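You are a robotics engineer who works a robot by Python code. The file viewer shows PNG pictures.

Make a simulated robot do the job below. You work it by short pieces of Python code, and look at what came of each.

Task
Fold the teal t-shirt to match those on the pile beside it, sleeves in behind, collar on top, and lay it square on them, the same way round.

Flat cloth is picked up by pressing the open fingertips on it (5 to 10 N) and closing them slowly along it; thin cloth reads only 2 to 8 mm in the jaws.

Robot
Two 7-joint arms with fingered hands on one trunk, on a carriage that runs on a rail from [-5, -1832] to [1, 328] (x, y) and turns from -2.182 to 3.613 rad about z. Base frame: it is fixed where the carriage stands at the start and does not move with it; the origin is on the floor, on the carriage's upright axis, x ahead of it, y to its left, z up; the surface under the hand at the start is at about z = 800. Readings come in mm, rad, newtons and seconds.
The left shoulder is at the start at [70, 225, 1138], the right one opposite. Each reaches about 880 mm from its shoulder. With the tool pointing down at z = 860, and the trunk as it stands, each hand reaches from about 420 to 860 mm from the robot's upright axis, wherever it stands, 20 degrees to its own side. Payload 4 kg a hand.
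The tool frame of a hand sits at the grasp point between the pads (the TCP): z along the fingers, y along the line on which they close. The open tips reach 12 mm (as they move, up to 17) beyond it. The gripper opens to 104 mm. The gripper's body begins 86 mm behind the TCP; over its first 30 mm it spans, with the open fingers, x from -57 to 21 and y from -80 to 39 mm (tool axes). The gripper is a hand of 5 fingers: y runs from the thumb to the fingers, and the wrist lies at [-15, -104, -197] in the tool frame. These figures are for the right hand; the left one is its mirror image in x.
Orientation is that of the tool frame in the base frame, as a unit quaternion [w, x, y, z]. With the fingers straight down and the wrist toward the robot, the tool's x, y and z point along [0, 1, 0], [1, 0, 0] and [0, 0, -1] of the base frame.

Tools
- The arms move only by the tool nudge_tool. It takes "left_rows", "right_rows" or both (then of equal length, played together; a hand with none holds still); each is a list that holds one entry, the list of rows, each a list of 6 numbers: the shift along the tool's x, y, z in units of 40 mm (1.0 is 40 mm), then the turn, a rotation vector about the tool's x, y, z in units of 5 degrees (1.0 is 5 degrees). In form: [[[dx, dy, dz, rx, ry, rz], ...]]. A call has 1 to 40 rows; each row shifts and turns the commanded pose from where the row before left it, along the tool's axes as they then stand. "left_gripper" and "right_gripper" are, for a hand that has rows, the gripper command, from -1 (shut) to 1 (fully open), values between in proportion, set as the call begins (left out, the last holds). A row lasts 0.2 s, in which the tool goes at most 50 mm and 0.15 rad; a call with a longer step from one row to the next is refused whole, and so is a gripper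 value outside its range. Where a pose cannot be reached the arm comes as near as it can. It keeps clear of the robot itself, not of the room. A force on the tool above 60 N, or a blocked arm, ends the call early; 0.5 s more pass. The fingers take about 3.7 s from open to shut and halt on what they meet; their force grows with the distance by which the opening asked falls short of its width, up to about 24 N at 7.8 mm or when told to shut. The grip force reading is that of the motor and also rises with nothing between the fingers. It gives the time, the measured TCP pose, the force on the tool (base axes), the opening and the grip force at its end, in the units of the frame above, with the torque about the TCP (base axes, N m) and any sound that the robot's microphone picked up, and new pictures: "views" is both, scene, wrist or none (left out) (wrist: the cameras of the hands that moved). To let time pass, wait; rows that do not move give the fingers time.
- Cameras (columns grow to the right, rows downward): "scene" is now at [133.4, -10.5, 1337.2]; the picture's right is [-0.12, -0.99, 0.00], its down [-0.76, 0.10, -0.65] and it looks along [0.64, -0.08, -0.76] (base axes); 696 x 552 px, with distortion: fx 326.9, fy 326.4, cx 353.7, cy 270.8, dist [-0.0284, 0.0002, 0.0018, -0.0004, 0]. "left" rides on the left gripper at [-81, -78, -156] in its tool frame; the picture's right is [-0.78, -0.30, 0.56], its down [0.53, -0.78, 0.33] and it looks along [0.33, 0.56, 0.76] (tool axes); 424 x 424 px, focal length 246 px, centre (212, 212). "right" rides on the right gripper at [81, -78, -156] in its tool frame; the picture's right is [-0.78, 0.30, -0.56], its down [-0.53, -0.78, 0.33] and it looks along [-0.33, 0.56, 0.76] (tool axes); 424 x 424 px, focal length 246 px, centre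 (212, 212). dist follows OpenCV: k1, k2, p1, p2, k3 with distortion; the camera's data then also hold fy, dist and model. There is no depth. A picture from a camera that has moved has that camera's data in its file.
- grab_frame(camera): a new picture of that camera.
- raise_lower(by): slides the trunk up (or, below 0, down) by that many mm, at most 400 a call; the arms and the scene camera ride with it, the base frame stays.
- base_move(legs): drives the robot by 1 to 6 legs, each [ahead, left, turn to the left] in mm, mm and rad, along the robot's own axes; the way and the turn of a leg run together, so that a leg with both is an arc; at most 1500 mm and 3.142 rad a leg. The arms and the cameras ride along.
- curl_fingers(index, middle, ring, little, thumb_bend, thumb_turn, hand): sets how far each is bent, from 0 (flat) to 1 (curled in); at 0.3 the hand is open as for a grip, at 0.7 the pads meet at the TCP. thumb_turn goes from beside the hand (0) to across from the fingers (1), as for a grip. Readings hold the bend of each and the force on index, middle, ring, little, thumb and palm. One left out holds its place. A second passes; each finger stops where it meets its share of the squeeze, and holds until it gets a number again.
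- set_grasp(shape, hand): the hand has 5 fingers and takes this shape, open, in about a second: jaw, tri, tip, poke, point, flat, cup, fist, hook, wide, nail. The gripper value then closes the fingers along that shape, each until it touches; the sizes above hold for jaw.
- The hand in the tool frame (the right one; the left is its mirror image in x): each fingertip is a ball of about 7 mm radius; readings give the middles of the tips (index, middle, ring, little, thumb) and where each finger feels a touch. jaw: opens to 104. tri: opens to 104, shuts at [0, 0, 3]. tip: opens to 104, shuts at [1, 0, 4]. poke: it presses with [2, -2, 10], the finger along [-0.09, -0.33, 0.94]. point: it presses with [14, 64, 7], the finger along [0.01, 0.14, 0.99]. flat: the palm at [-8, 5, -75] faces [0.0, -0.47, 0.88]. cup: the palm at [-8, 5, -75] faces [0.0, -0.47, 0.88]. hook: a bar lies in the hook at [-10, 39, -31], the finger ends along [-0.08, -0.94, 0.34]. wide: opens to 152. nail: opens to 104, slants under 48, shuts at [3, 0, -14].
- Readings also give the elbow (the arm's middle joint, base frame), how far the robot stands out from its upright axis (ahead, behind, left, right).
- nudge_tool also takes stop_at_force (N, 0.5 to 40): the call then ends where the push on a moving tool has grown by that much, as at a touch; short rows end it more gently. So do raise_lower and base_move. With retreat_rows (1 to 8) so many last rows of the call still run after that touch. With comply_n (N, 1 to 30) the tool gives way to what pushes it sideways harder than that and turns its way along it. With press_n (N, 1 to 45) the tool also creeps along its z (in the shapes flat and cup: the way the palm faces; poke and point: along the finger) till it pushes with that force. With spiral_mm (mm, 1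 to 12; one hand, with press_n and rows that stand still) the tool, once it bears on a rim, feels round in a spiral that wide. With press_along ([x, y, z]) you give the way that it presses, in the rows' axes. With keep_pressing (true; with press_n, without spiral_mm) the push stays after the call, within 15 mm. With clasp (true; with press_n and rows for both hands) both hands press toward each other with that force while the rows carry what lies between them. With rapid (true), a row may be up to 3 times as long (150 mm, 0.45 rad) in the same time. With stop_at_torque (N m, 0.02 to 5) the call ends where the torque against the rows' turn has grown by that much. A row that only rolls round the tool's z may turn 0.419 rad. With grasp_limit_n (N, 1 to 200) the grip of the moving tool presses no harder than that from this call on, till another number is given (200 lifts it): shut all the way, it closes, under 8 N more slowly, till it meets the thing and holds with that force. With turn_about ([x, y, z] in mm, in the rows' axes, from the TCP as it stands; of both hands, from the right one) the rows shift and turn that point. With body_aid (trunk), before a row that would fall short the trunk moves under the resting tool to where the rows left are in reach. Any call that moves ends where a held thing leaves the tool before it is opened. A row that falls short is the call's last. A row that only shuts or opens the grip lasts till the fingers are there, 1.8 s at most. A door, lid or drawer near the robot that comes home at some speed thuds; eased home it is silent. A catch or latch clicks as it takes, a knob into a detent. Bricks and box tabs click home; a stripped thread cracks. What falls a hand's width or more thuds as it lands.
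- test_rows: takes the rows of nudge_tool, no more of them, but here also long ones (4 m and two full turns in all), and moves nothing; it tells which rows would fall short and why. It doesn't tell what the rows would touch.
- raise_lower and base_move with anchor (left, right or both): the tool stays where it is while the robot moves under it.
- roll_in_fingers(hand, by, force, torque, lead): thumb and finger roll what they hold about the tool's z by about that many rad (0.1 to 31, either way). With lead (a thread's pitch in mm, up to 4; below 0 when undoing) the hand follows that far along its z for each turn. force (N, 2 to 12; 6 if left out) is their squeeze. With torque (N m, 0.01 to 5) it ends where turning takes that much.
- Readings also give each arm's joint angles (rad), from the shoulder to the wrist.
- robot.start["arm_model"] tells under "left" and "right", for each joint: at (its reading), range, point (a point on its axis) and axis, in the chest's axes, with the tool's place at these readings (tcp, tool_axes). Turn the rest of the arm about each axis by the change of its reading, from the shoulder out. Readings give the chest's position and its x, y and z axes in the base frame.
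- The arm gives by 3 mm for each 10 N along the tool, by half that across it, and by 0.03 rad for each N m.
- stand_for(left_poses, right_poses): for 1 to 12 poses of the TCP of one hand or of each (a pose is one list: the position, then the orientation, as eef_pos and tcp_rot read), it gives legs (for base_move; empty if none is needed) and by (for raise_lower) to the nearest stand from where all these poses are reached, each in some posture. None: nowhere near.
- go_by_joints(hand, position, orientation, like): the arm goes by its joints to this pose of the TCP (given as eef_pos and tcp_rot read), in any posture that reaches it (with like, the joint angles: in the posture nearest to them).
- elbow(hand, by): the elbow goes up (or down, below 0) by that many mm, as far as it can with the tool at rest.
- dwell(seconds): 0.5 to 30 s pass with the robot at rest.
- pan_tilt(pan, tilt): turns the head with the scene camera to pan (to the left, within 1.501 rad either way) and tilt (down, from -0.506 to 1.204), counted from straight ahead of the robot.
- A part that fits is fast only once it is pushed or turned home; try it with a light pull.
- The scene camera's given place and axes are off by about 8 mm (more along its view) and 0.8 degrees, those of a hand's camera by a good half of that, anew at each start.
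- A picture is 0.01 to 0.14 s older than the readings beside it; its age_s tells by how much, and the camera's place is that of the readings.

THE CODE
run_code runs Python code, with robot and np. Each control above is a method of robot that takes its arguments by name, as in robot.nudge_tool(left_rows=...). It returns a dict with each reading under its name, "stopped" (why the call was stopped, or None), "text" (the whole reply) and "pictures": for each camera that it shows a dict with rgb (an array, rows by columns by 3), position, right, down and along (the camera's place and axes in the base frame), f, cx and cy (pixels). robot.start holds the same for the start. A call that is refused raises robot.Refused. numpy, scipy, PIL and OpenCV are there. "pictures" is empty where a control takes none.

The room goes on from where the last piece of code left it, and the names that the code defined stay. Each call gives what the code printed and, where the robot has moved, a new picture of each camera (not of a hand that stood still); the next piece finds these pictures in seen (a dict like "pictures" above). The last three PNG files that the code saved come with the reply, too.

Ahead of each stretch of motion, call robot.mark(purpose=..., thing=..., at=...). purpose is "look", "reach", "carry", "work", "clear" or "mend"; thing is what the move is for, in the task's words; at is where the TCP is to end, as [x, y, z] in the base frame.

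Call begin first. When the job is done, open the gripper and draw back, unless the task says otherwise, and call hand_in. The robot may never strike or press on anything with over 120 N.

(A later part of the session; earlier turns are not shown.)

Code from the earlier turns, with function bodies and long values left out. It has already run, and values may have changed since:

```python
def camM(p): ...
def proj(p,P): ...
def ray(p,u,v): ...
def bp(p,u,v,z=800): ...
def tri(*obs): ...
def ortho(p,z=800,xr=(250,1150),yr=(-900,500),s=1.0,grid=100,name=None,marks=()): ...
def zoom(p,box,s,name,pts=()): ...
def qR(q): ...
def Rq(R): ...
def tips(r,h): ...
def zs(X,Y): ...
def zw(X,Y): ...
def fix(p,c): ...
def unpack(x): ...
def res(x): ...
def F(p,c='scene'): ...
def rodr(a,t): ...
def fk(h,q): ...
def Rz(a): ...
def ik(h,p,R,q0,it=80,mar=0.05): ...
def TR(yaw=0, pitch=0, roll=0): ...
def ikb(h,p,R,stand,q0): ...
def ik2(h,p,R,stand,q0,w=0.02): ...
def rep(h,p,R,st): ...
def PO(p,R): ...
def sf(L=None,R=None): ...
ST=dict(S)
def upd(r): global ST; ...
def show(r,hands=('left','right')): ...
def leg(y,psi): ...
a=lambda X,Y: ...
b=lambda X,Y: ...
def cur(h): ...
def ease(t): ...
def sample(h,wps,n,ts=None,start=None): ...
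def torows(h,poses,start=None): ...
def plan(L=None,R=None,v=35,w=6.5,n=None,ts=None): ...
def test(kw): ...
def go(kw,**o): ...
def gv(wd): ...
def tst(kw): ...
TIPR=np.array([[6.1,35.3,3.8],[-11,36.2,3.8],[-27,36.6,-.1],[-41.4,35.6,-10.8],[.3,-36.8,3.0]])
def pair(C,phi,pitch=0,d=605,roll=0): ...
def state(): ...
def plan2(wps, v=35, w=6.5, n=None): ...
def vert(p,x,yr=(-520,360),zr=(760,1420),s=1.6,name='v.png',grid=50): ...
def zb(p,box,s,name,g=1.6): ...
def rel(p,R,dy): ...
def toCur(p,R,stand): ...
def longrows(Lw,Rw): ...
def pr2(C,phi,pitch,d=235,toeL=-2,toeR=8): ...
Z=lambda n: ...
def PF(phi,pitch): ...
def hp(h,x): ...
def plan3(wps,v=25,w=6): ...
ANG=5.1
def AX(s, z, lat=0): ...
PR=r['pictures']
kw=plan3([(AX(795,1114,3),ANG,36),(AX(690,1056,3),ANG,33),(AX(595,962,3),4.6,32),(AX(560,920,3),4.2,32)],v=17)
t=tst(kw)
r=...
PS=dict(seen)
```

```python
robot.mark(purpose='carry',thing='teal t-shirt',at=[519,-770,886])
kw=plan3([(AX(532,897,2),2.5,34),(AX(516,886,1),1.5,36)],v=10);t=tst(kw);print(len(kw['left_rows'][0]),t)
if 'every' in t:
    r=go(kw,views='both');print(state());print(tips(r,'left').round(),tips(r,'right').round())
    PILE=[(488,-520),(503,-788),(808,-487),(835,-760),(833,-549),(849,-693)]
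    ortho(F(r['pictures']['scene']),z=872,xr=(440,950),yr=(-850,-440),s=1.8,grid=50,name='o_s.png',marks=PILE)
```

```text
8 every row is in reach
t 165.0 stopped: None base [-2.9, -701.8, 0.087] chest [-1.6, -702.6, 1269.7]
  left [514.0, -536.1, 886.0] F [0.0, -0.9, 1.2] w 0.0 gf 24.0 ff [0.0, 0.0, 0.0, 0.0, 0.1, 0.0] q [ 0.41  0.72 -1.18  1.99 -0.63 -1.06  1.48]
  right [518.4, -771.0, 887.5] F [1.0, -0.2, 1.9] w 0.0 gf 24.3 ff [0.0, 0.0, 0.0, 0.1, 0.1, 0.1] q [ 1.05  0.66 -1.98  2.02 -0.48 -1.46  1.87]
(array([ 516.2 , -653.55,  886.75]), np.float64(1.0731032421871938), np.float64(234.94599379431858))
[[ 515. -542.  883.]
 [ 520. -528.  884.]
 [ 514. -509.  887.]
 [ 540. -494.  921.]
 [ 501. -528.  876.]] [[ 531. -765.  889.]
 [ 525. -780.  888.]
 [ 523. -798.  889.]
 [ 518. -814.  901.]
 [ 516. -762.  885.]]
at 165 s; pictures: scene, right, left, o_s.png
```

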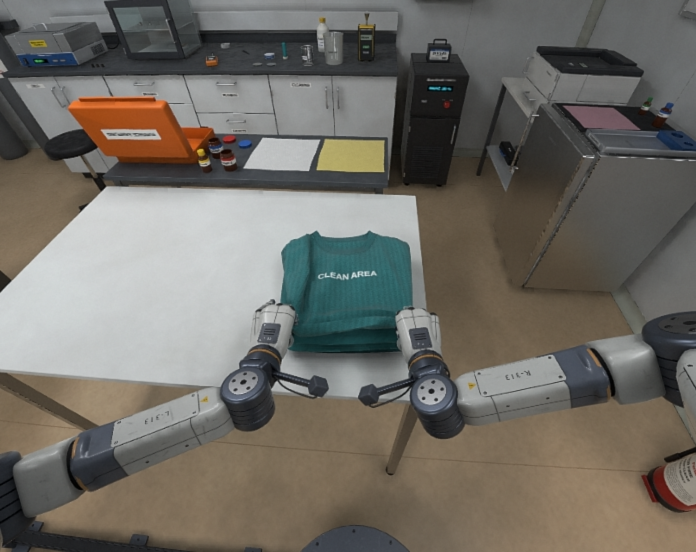

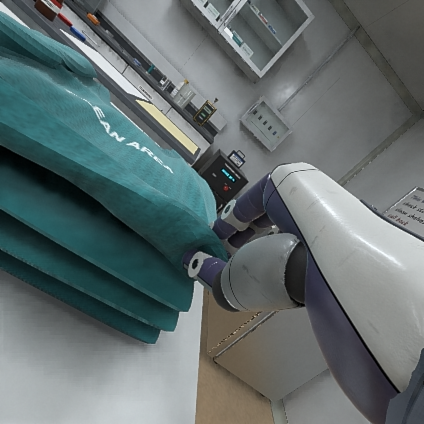

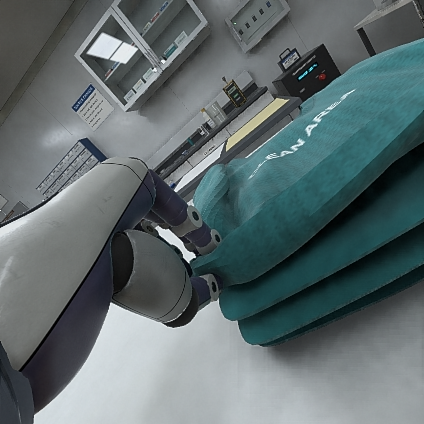

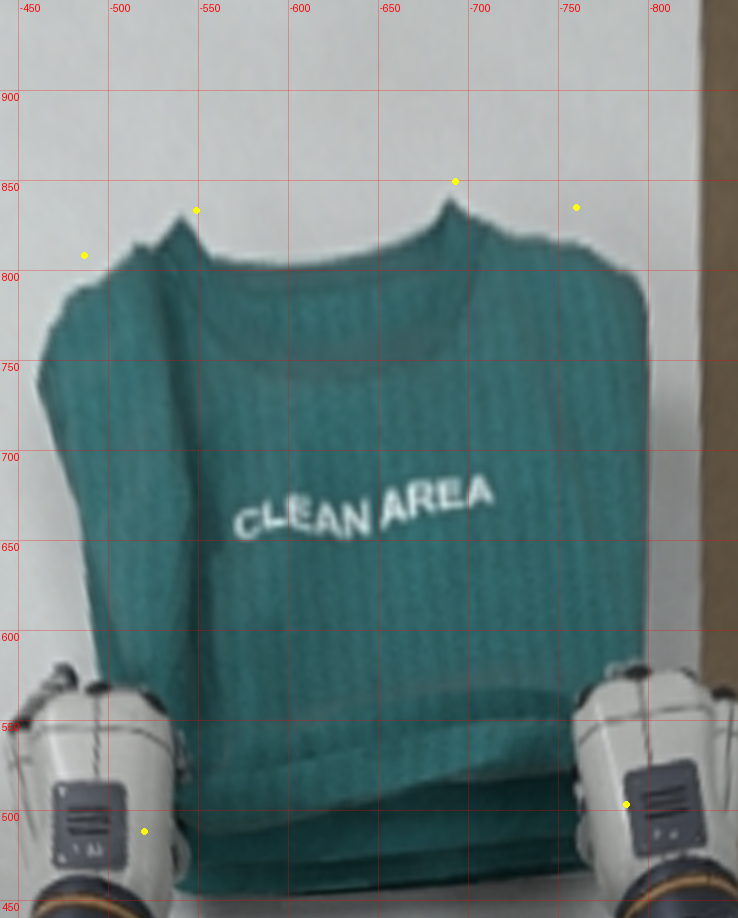

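```python
robot.mark(purpose='clear',thing='teal t-shirt',at=[455,-800,975])
pl,Rl=cur('left');pr,Rr=cur('right')
def rel(p,R,dy):
    return [(p,R)]*7+[(p+np.array(d),R) for d in [(-5,0,0),(-15,dy*.05,0),(-28,dy*.15,1),(-42,dy*.3,7),(-54,dy*.5,22),(-60,dy*.7,46),(-62,dy*.9,72),(-62,dy,88)]]
kw={'left_rows':[torows('left',rel(pl,Rl,50))],'right_rows':[torows('right',rel(pr,Rr,-40))]};t=tst(kw);print(t)
if 'every' in t:
    r=go(kw,left_gripper=gv(42),right_gripper=gv(42),views='both');PT=r['pictures']
    ortho(F(PT['scene']),z=872,xr=(440,950),yr=(-850,-440),s=1.8,grid=50,name='o_s.png',marks=PILE)
    zb(PT['left'],(170,40,424,320),4,'z1.png',1.5)
    zb(PT['right'],(0,40,254,320),4,'z2.png',1.5)
```

```text
every row is in reach
t 169.4 stopped: None base [-3.0, -701.8, 0.087] chest [-1.7, -702.7, 1270.4]
  left [451.2, -486.5, 973.6] F [-1.5, -0.1, -0.7] w 42.1 gf 0.2 ff [0.1, 0.1, 0.0, 0.0, 0.0, 0.1] q [ 0.39  1.01 -1.13  2.38 -0.52 -1.17  1.44]
  right [456.3, -811.4, 976.0] F [0.2, -1.1, 1.6] w 41.9 gf 0.0 ff [0.0, 0.0, 0.0, 0.0, 0.0, 0.0] q [ 1.12  0.86 -1.99  2.42 -0.47 -1.61  1.74]
at 169 s; pictures: scene, right, left, o_s.png, z1.png, z2.png
```

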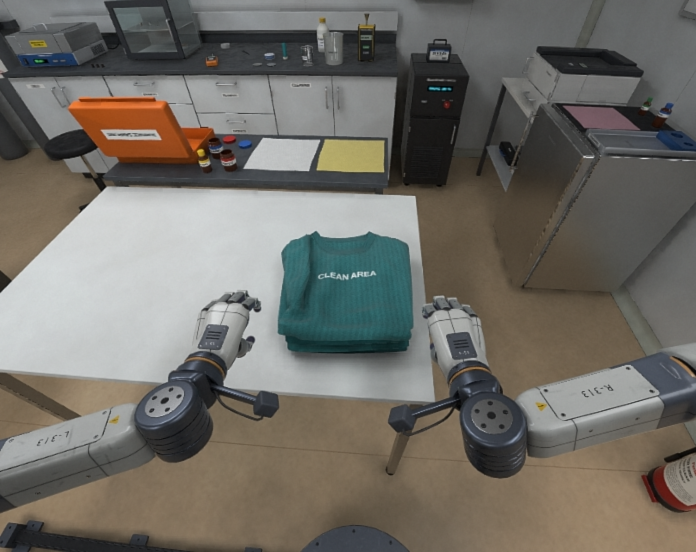

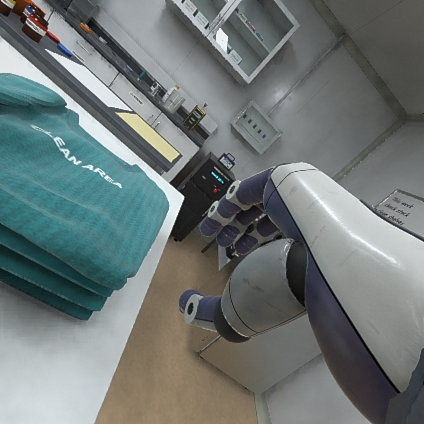

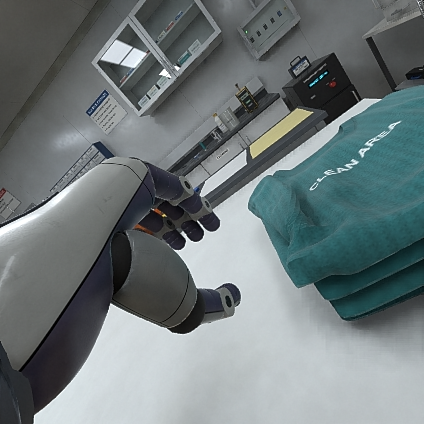

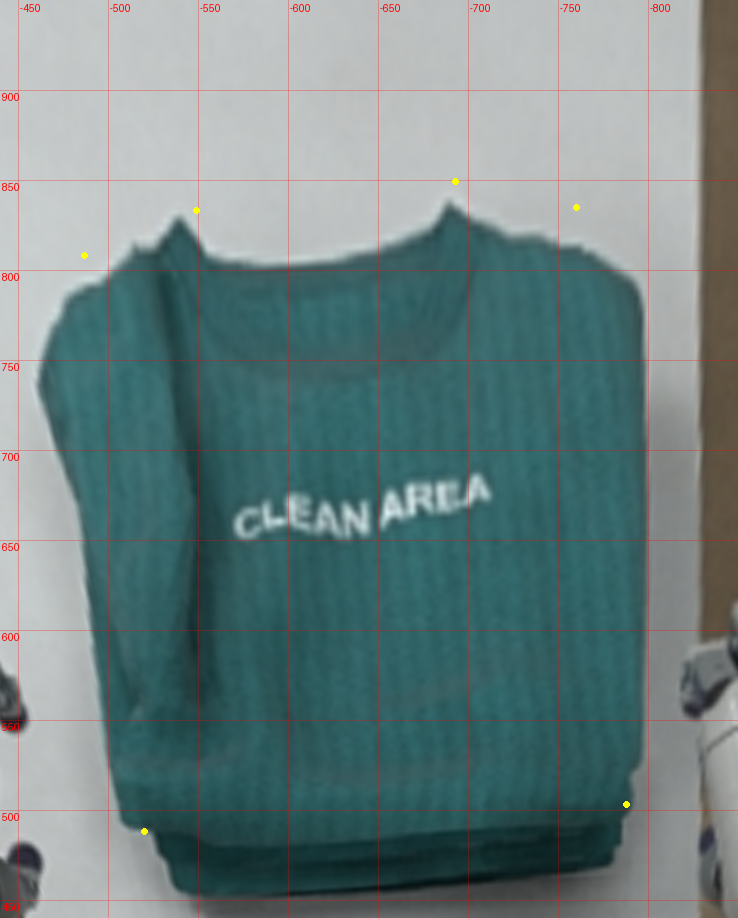

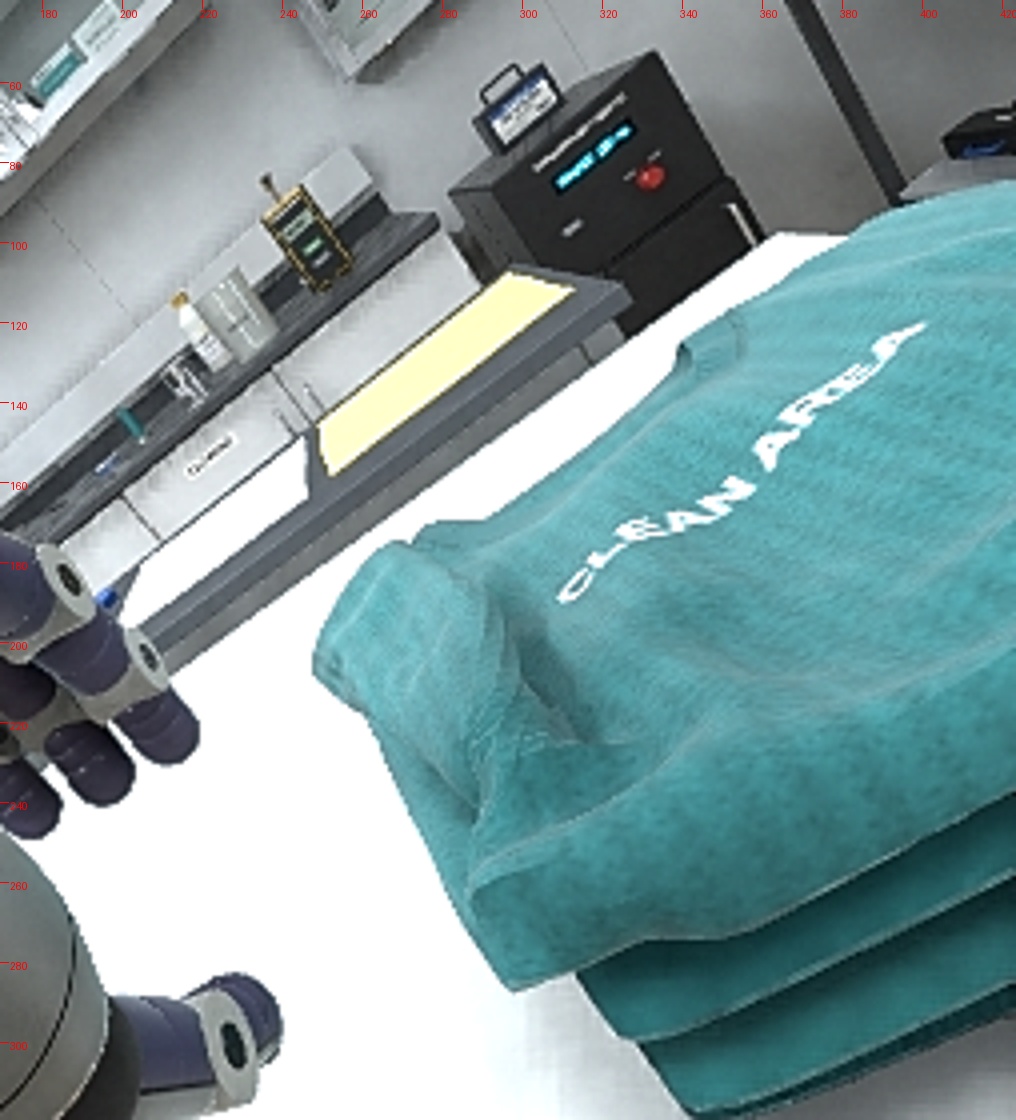

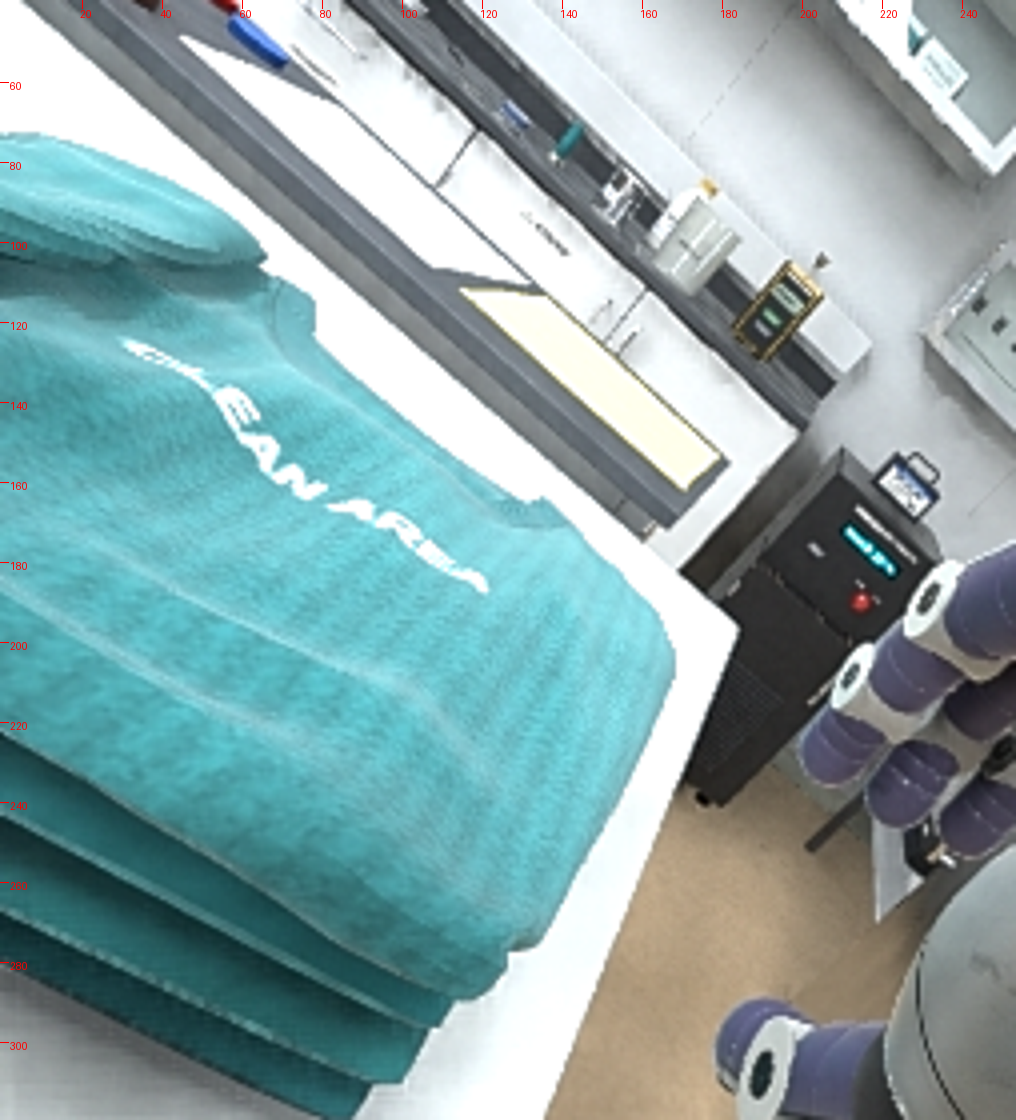

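```python
sc,lf,rt=F(PT['scene']),F(PT['left'],'left'),F(PT['right'],'right')
zb(PT['scene'],(265,220,425,360),8,'z3.png',1.6)
print('ridge tip',tri((sc,307.5,234),(rt,65,104),(lf,270,174)))
print('left bulge',tri((sc,281,254),(lf,247.5,205)))
print('collar R',tri((sc,368.5,231),(rt,135,163),(lf,338.5,126)))
print('collar L',tri((sc,316,231.5),(rt,77.5,114)))
print('shoulder R',tri((sc,409,246),(rt,168,206)))
print('near L',tri((sc,278,333),(lf,298,287)))
print('near R',tri((sc,411,338),(rt,117,289)))
print('C',tri((sc,318,278.5),(lf,308.5,190),(rt,30,125)))
print('A',tri((sc,377.5,274),(lf,401,120),(rt,121,187)))
```

```text
ridge tip (array([ 797.362, -524.823,  883.243]), [2.8, 3.8, 3.8])
left bulge (array([ 711.631, -470.055,  890.005]), [0.5, 0.5])
collar R (array([ 835.723, -685.279,  870.359]), [3.6, 4.5, 1.2])
collar L (array([ 823.531, -540.284,  872.471]), [1.2, 1.2])
shoulder R (array([ 799.12 , -797.974,  856.097]), [3.9, 3.9])
near L (array([ 491.862, -508.735,  872.468]), [0.3, 0.3])
near R (array([ 505.006, -790.07 ,  862.208]), [2.4, 2.4])
C (array([ 646.284, -571.158,  877.473]), [2.0, 2.7, 2.2])
A (array([ 663.792, -713.03 ,  883.082]), [3.7, 0.3, 3.9])
at 169 s; pictures: z3.png
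```

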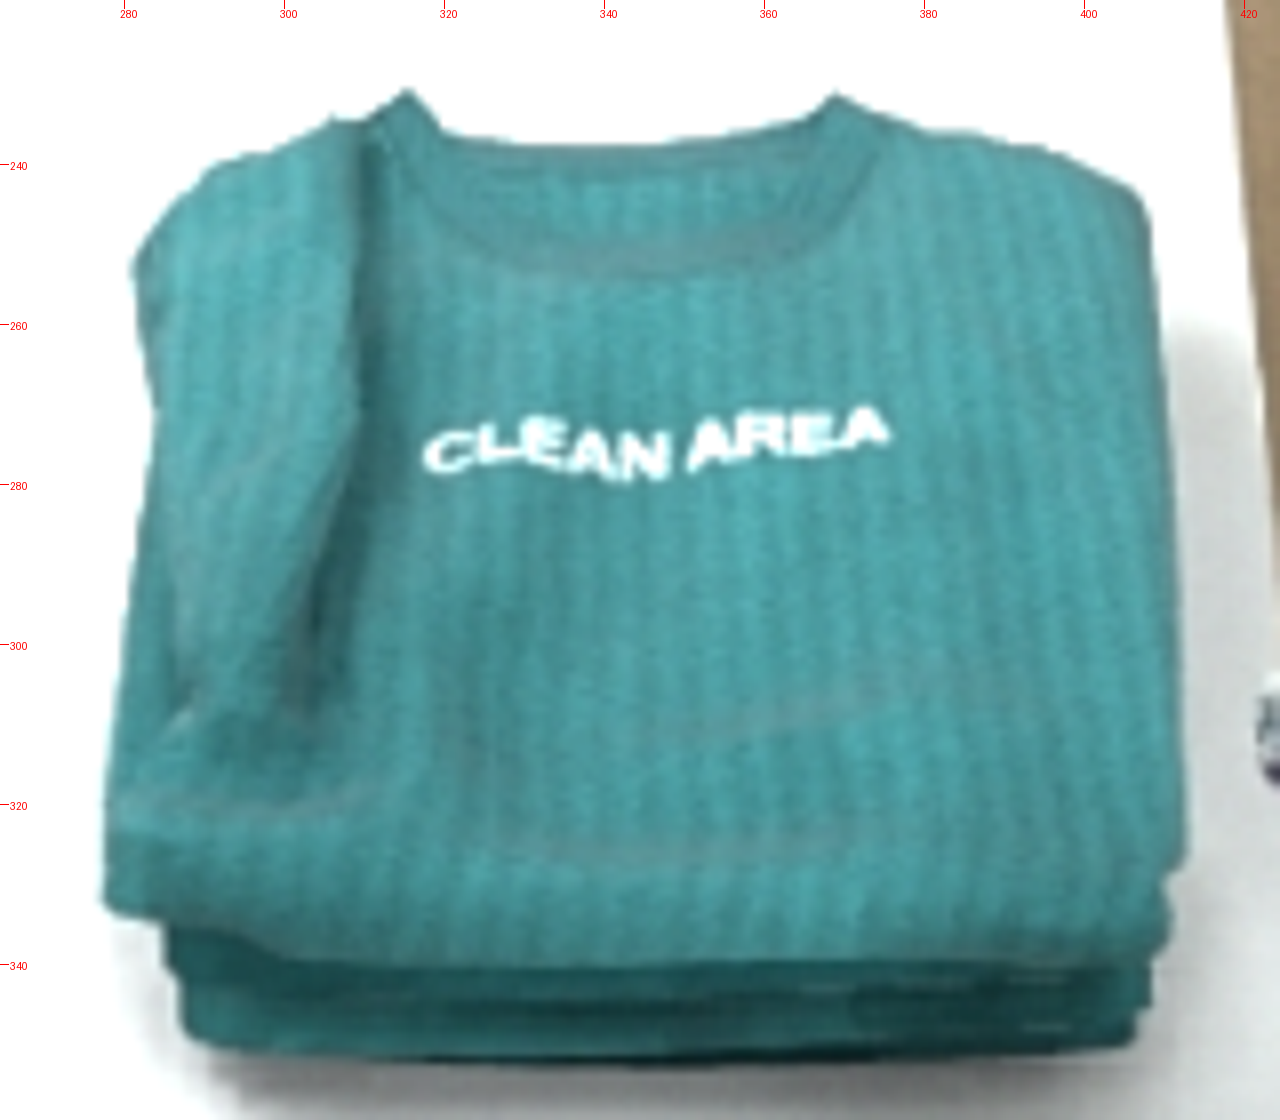

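```python
for stx in [(-520,0,1130),(-480,0,1130),(-560,0,1130),(-520,-5,1130),(-480,4,1130),(-520,0,1200)]:
    print(stx)
    for yaw,roll in((-62,14),(-70,18)): print('   S',yaw,roll,rep('left',[770,-526,877],TR(yaw,0,roll),stx))
    for yaw,roll in((55,-14),(65,-20),(30,-5)): print('   H',yaw,roll,rep('right',[787,-512,862],TR(yaw,0,roll),stx))
print(TR(-62,0,14)[:,2],TR(55,0,-14)[:,2])
# closest spacing of the two hands
for d,toe,roll in [(160,10,5),(140,12,7),(140,18,5),(130,15,8),(120,18,8),(140,20,0)]:
    Lp=(np.array([620,-640+d/2,1000.]),TR(5-toe,0,-roll));Rp=(np.array([632,-640-d/2,1000.]),TR(5+toe,0,roll))
    print(d,toe,roll,Lp[1][:,2].round(2),tst(longrows([Lp],[Rp]))[:170])
```

```text
(-520, 0, 1130)
   S -62 14 L e0/0.00 q[ 1.4  0.  -1.2  0.6  1.4 -0.9 -0.7] sw643 el[ 405. -305. 1070.] wr_r695
   S -70 18 L e0/0.00 q[ 1.4  0.  -1.2  0.6  1.4 -0.9 -0.9] sw641 el[ 404. -299. 1065.] wr_r695
   H 55 -14 R e0/0.00 q[ 1.4 -0.1 -1.2  0.4  1.3 -0.9 -0.7] sw656 el[ 403. -698. 1075.] wr_r702
   H 65 -20 R e0/0.00 q[ 1.4 -0.  -1.2  0.5  1.3 -0.9 -0.8] sw650 el[ 403. -717. 1065.] wr_r697
   H 30 -5 R e0/0.00 q[ 1.4 -0.1 -1.3  0.4  1.2 -0.9 -0.1] sw655 el[ 402. -691. 1079.] wr_r697
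(-480, 0, 1130)
   S -62 14 L e0/0.00 q[ 1.4 -0.1 -1.2  0.4  1.4 -0.9 -0.7] sw654 el[ 402. -311. 1081.] wr_r692
   S -70 18 L e0/0.00 q[ 1.4 -0.1 -1.2  0.5  1.4 -0.9 -0.9] sw651 el[ 403. -301. 1076.] wr_r691
   H 55 -14 R e0/0.00 q[ 1.4  0.  -1.2  0.5  1.3 -0.9 -0.6] sw647 el[ 404. -702. 1064.] wr_r707
   H 65 -20 R e0/0.00 q[ 1.3  0.1 -1.2  0.6  1.3 -0.9 -0.8] sw641 el[ 402. -716. 1056.] wr_r702
   H 30 -5 R e0/0.00 q[ 1.4  0.  -1.2  0.6  1.1 -0.9 -0. ] sw645 el[ 405. -697. 1069.] wr_r700
(-560, 0, 1130)
   S -62 14 L e0/0.00 q[ 1.3  0.1 -1.2  0.7  1.3 -1.  -0.7] sw635 el[ 403. -311. 1062.] wr_r700
   S -70 18 L e0/0.00 q[ 1.3  0.1 -1.1  0.7  1.4 -1.  -0.9] sw633 el[ 401. -305. 1057.] wr_r700
   H 55 -14 R e4/0.01 q[ 1.4 -0.3 -1.   0.1  1.1 -0.8 -0.8] sw661 el[ 392. -681. 1091.] wr_r695
   H 65 -20 R e0/0.00 q[ 1.4 -0.2 -1.2  0.2  1.4 -0.8 -0.9] sw660 el[ 395. -697. 1082.] wr_r695
   H 30 -5 R e5/0.01 q[ 1.4 -0.3 -1.1  0.1  1.  -0.8 -0.2] sw661 el[ 389. -673. 1093.] wr_r689
(-520, -5, 1130)
   S -62 14 L e0/0.00 q[ 1.3  0.2 -1.2  0.8  1.3 -1.  -0.6] sw623 el[ 421. -278. 1055.] wr_r695
   S -70 18 L e0/0.00 q[ 1.3  0.2 -1.1  0.8  1.3 -1.  -0.8] sw621 el[ 419. -273. 1051.] wr_r695
   H 55 -14 R e11/0.02 q[ 1.4 -0.3 -0.9  0.1  1.2 -0.8 -0.8] sw661 el[ 377. -664. 1091.] wr_r688
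   H 65 -20 R e6/0.01 q[ 1.4 -0.3 -0.9  0.1  1.2 -0.8 -1.1] sw661 el[ 378. -666. 1089.] wr_r689
   H 30 -5 R e11/0.02 q[ 1.4 -0.3 -1.2  0.1  1.2 -0.8 -0.2] sw661 el[ 375. -656. 1093.] wr_r683
(-480, 4, 1130)
   S -62 14 L e6/0.01 q[ 1.4 -0.3 -1.   0.1  1.2 -0.9 -0.9] sw661 el[ 378. -351. 1099.] wr_r684
   S -70 18 L e5/0.01 q[ 1.4 -0.3 -1.   0.1  1.3 -0.9 -1.1] sw661 el[ 379. -348. 1097.] wr_r685
   H 55 -14 R e0/0.00 q[ 1.3  0.2 -1.2  0.7  1.2 -0.9 -0.5] sw630 el[ 416. -727. 1051.] wr_r707
   H 65 -20 R e0/0.00 q[ 1.3  0.2 -1.1  0.8  1.2 -0.9 -0.7] sw625 el[ 413. -737. 1043.] wr_r702
   H 30 -5 R e0/0.00 q[ 1.3  0.2 -1.2  0.7  1.1 -1.   0.1] sw629 el[ 417. -722. 1057.] wr_r700
(-520, 0, 1200)
   S -62 14 L e0/0.00 q[ 1.3 -0.  -1.2  0.4  1.4 -0.8 -0.8] sw653 el[ 397. -329. 1111.] wr_r695
   S -70 18 L e0/0.00 q[ 1.3 -0.  -1.2  0.5  1.4 -0.8 -1. ] sw651 el[ 397. -321. 1107.] wr_r695
   H 55 -14 R e4/0.01 q[ 1.3 -0.2 -0.9  0.1  1.1 -0.8 -0.9] sw661 el[ 391. -661. 1125.] wr_r697
   H 65 -20 R e1/0.00 q[ 1.3 -0.2 -1.1  0.2  1.4 -0.7 -1.1] sw661 el[ 392. -671. 1118.] wr_r697
   H 30 -5 R e4/0.01 q[ 1.3 -0.2 -1.   0.1  1.  -0.7 -0.2] sw661 el[ 390. -653. 1127.] wr_r692
[ 0.214  0.114 -0.97 ] [ 0.198 -0.139 -0.97 ]
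160 10 5 [-0.01 -0.09 -1.  ] every row is in reach
140 12 7 [-0.01 -0.12 -0.99] every row is in reach
140 18 5 [-0.02 -0.08 -1.  ] every row is in reach
130 15 8 [-0.02 -0.14 -0.99] every row is in reach
120 18 8 [-0.03 -0.14 -0.99] every row is in reach
140 20 0 [ 0.  0. -1.] every row is in reach
at 169 s; pictures: scene
```

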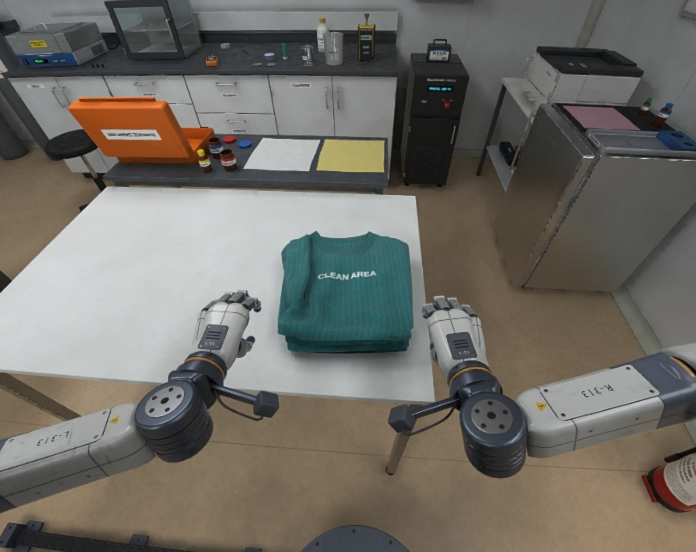

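```python
stD=(-505,0,1130);RS=TR(-65,0,17);RH=TR(58,0,-18)
TIPL=TIPR*np.array([-1,1,1])
print((TIPL@RS.T).round(1))
Lw=[toCur(*a_,stD) for a_ in [([590,-380,990],TR(-8,0,0)),([765,-523,945],RS)]]
Rw=[toCur(*a_,stD) for a_ in [([520,-720,980],TR(2,10,0)),([560,-790,1010],TR(10,0,0))]]
kwA=plan(L=Lw,R=Rw,v=35,w=6.5);print(len(kwA['left_rows'][0]),tst(kwA))
Lx=[toCur(*a_,stD) for a_ in [([770,-526,877],RS),([720,-490,1000],TR(-55,5,10)),([530,-330,1090],TR(-25,10,0)),([530,-330,1090],TR(-25,10,0)),([530,-330,1090],TR(-25,10,0))]]
Rx=[toCur(*a_,stD) for a_ in [([560,-790,1010],TR(10))]*3+[([780,-520,940],RH),([787,-512,860],RH)]]
stE=(-505,0,1390)
Lx+=[toCur([530,-330,1350],TR(-25,10),stE),toCur([520,-205,1350],TR(0,15),stE)];Rx+=[toCur([787,-512,1120],RH,stE),toCur([520,-805,1350],TR(0,15),stE)]
print(tst(longrows(Lw+Lx,Rw+Rx)))
```

```text
[[ 10.6 -34.   -5.4]
 [ 25.8 -27.9  -0.4]
 [ 38.8 -22.3   8. ]
 [ 48.1 -16.9  22.4]
 [-15.   33.6  -3. ]]
27 every row is in reach
every row is in reach
at 169 s; pictures: scene
```

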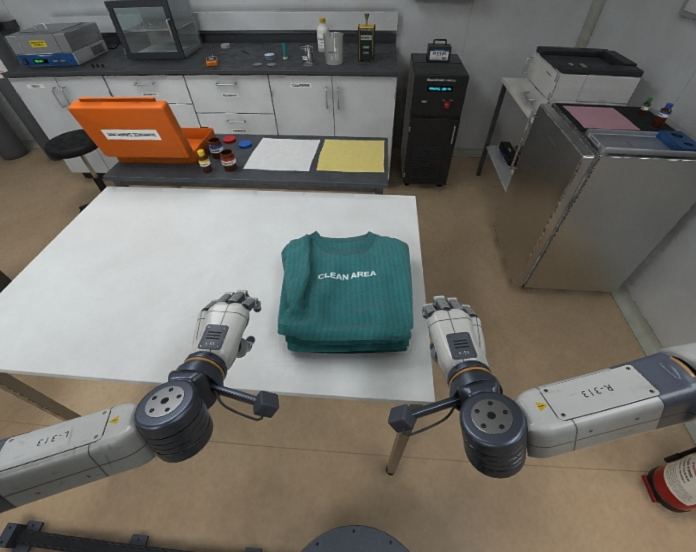

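```python
robot.mark(purpose='mend',thing='teal t-shirt, left shoulder',at=[765,-523,945])
r=go(kwA,left_gripper=gv(46),right_gripper=gv(52))
r=upd(robot.base_move(legs=[leg(-505,0)]));show(r)
r=upd(robot.raise_lower(by=1130-r['chest position'][2]));show(r)
PU={c:robot.grab_frame(camera=c)['pictures'][c] for c in('scene','left','right')}
mk=list(tips(ST,'left'))
ortho(F(PU['left'],'left'),z=880,xr=(600,880),yr=(-720,-420),s=3,grid=50,name='o_l.png',marks=mk)
ortho(F(PU['scene']),z=880,xr=(600,880),yr=(-720,-420),s=3,grid=50,name='o_s.png',marks=mk)
zb(PU['left'],(130,100,424,424),3,'z1.png',1.5)
```

```text
t 175.2 stopped: None base [-2.9, -701.8, 0.087] chest [-1.7, -702.5, 1269.0]
  left [762.1, -656.7, 1084.9] F [-1.2, -1.1, -0.1] w 45.4 gf 0.1 ff [0.0, 0.1, 0.0, 0.0, 0.1, 0.0] q [ 1.39  0.01 -0.98  0.7   1.14 -1.1  -0.69]
  right [580.8, -938.0, 1150.9] F [-0.1, 0.0, 0.3] w 50.4 gf 0.2 ff [0.0, 0.0, 0.0, 0.0, 0.0, 0.0] q [ 1.74  1.15 -1.54  1.93  1.32 -1.2   0.66]
t 177.4 stopped: None base [-6.8, -507.9, -0.001] chest [-1.7, -508.0, 1269.0]
  left [763.3, -527.2, 1084.4] F [-0.9, -0.4, 0.0] w 45.4 gf 0.0 ff [0.1, 0.1, 0.0, 0.0, 0.0, 0.1] q [ 1.39  0.01 -0.98  0.7   1.14 -1.1  -0.69]
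  right [558.5, -792.2, 1150.3] F [-0.1, -0.5, 0.5] w 50.4 gf 0.1 ff [0.0, 0.1, 0.0, 0.1, 0.0, 0.1] q [ 1.74  1.15 -1.54  1.93  1.32 -1.2   0.66]
t 179.7 stopped: None base [-6.9, -507.8, -0.001] chest [-2.3, -506.8, 1130.4]
  left [762.8, -526.0, 947.1] F [-1.1, -1.0, -0.1] w 45.4 gf 0.0 ff [0.0, 0.0, 0.1, 0.0, 0.0, 0.0] q [ 1.4   0.01 -0.98  0.7   1.14 -1.1  -0.69]
  right [558.2, -791.2, 1012.4] F [-0.4, -0.3, 0.6] w 50.4 gf 0.0 ff [0.0, 0.0, 0.0, 0.0, 0.0, 0.0] q [ 1.74  1.15 -1.54  1.93  1.32 -1.2   0.66]
at 180 s; pictures: scene, right, left, o_l.png, o_s.png, z1.png
```

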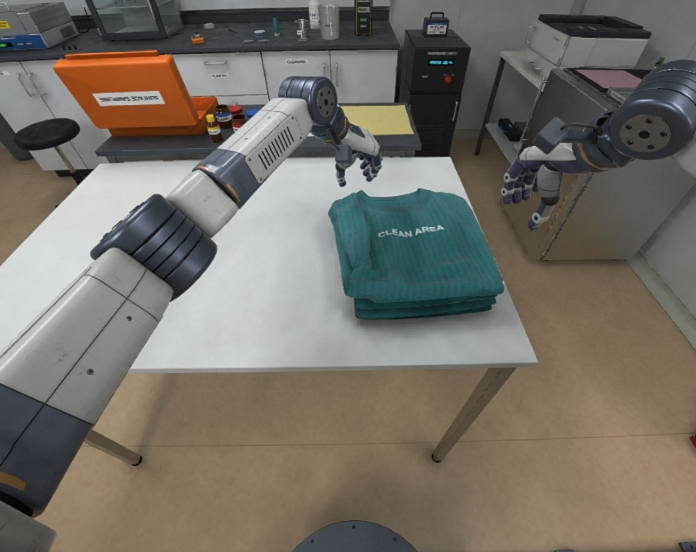

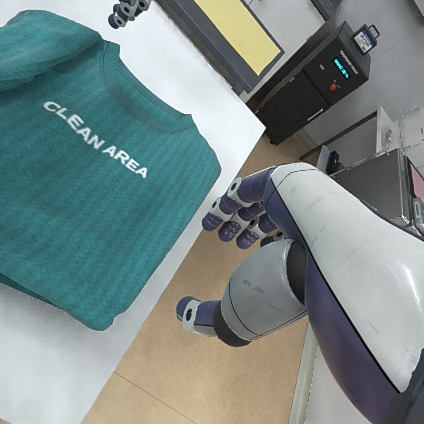

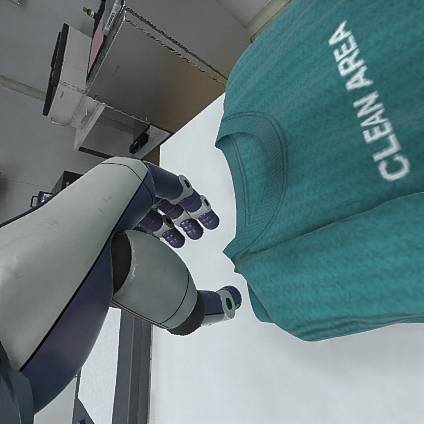

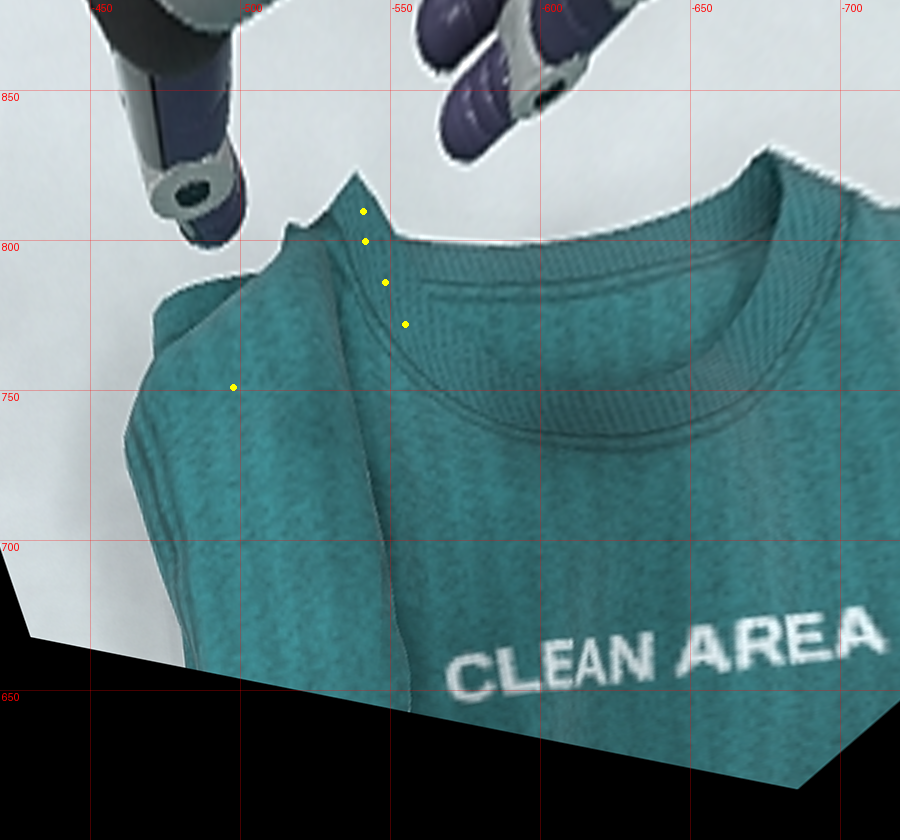

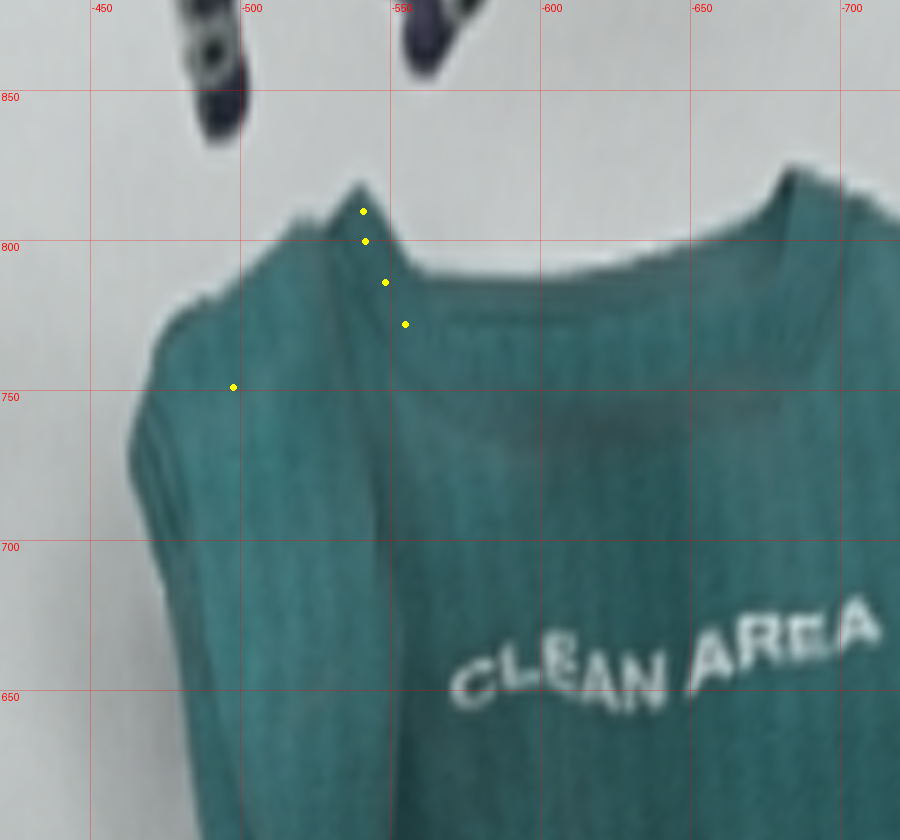

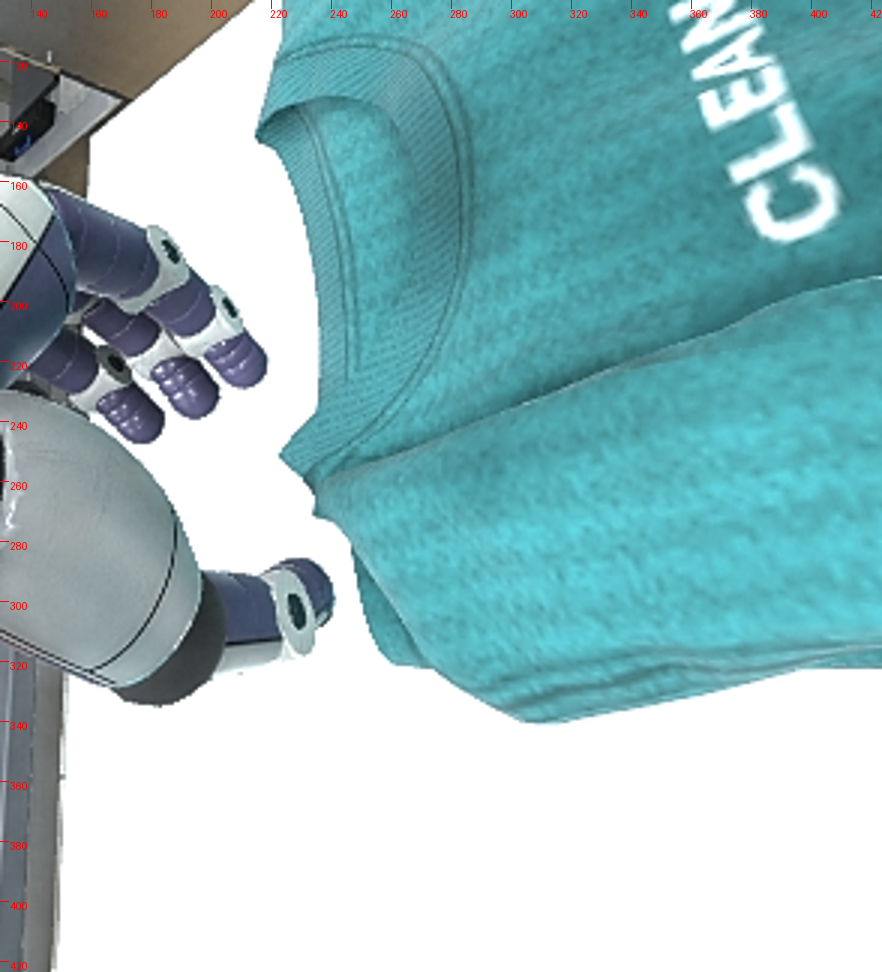

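```python
sc,lf,rt=F(PU['scene']),F(PU['left'],'left'),F(PU['right'],'right')
zb(PU['right'],(0,0,200,160),6,'z2.png',1.5)
print('collar L',tri((lf,222.3,251),(rt,119,46),(sc,361.5,190)))
print('pleat tip',tri((lf,234,270),(rt,101,36)))
print('C',tri((lf,395,180),(rt,43,105)))
for z in(870,880,890):
    print(z,[np.round(proj(rt,bp(lf,u,v,z))[0]).tolist() for u,v in[(260,251),(290,239),(330,223),(275,322),(305,340),(270,225),(286,160)]])
```

```text
collar L (array([ 825.085, -540.563,  874.721]), [2.1, 1.4, 1.8])
pleat tip (array([ 809.566, -517.49 ,  874.982]), [0.4, 0.4])
C (array([ 653.852, -569.206,  871.535]), [2.9, 2.9])
870 [[95.0, 54.0], [81.0, 65.0], [65.0, 78.0], [51.0, 18.0], [27.0, 15.0], [101.0, 70.0], [123.0, 108.0]]
880 [[92.0, 49.0], [78.0, 59.0], [62.0, 72.0], [48.0, 13.0], [24.0, 10.0], [98.0, 64.0], [119.0, 102.0]]
890 [[88.0, 43.0], [75.0, 54.0], [59.0, 66.0], [45.0, 8.0], [21.0, 5.0], [94.0, 59.0], [115.0, 96.0]]
at 180 s; pictures: z2.png
```

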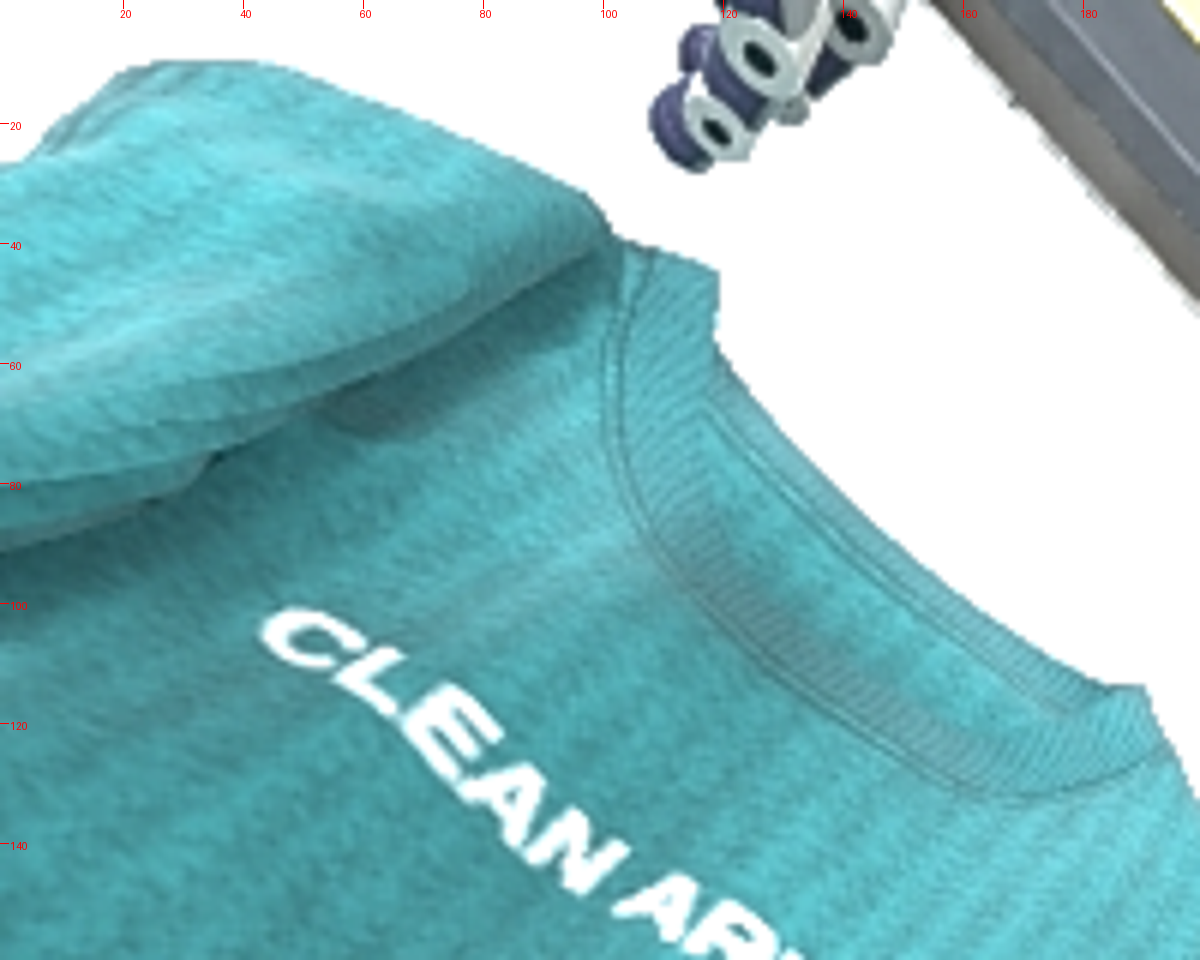

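```python
robot.mark(purpose='mend',thing='teal t-shirt, left shoulder',at=[764,-522,880])
RS=TR(-66,0,16)
poses=[(np.array(p,float),RS) for p in [(764,-528,935),(765,-529,915),(765,-529,898),(765,-528,888),(765,-527,881)]]
kw={'left_rows':[torows('left',poses)]};t=tst(kw);print(t)
if 'every' in t:
    r=go(kw,views='both');print(tips(r,'left').round())
    PV=r['pictures']
    p0,R0=cur('left')
    poses=[(p0+np.array([0,min(6,k*1.0),-min(1,k*.3)]),R0) for k in range(1,12)]
    r=go({'left_rows':[torows('left',poses)]},left_gripper=-1,views='both');print(r['left_fingertips'])
    rr=robot.grab_frame(camera='right')['pictures']['right']
    zb(PV['left'],(150,150,400,400),4,'z1.png',1.5)
    zb(r['pictures']['left'],(150,150,400,400),4,'z2.png',1.5)
    zb(rr,(0,0,200,160),6,'z3.png',1.5)
```

```text
every row is in reach
t 181.0 stopped: None base [-6.9, -507.8, -0.001] chest [-1.8, -507.0, 1130.4]
  left [765.4, -527.7, 879.7] F [-0.9, -0.3, 0.4] w 45.4 gf 0.1 ff [0.0, 0.1, 0.1, 0.0, 0.1, 0.0] q [ 1.31 -0.02 -0.96  0.6   1.14 -1.01 -0.79]
[[ 774. -557.  874.]
 [ 788. -551.  878.]
 [ 802. -544.  888.]
 [ 812. -543.  903.]
 [ 754. -499.  876.]]
t 183.4 stopped: None base [-6.9, -507.8, -0.001] chest [-2.0, -506.9, 1130.4]
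  left [765.3, -521.6, 878.8] F [-0.8, -0.9, 2.1] w 0.0 gf 23.7 ff [0.1, 0.0, 0.0, 0.1, 0.1, 0.1] q [ 1.3  -0.01 -0.96  0.61  1.14 -1.01 -0.8 ]
[[-6.9, 3.5, 4.5], [9.8, 5.1, 4.5], [28.0, 0.1, 1.1], [42.1, 1.0, -12.2], [0.4, -12.1, 4.3]]
at 183 s; pictures: scene, left, z1.png, z2.png, z3.png
```

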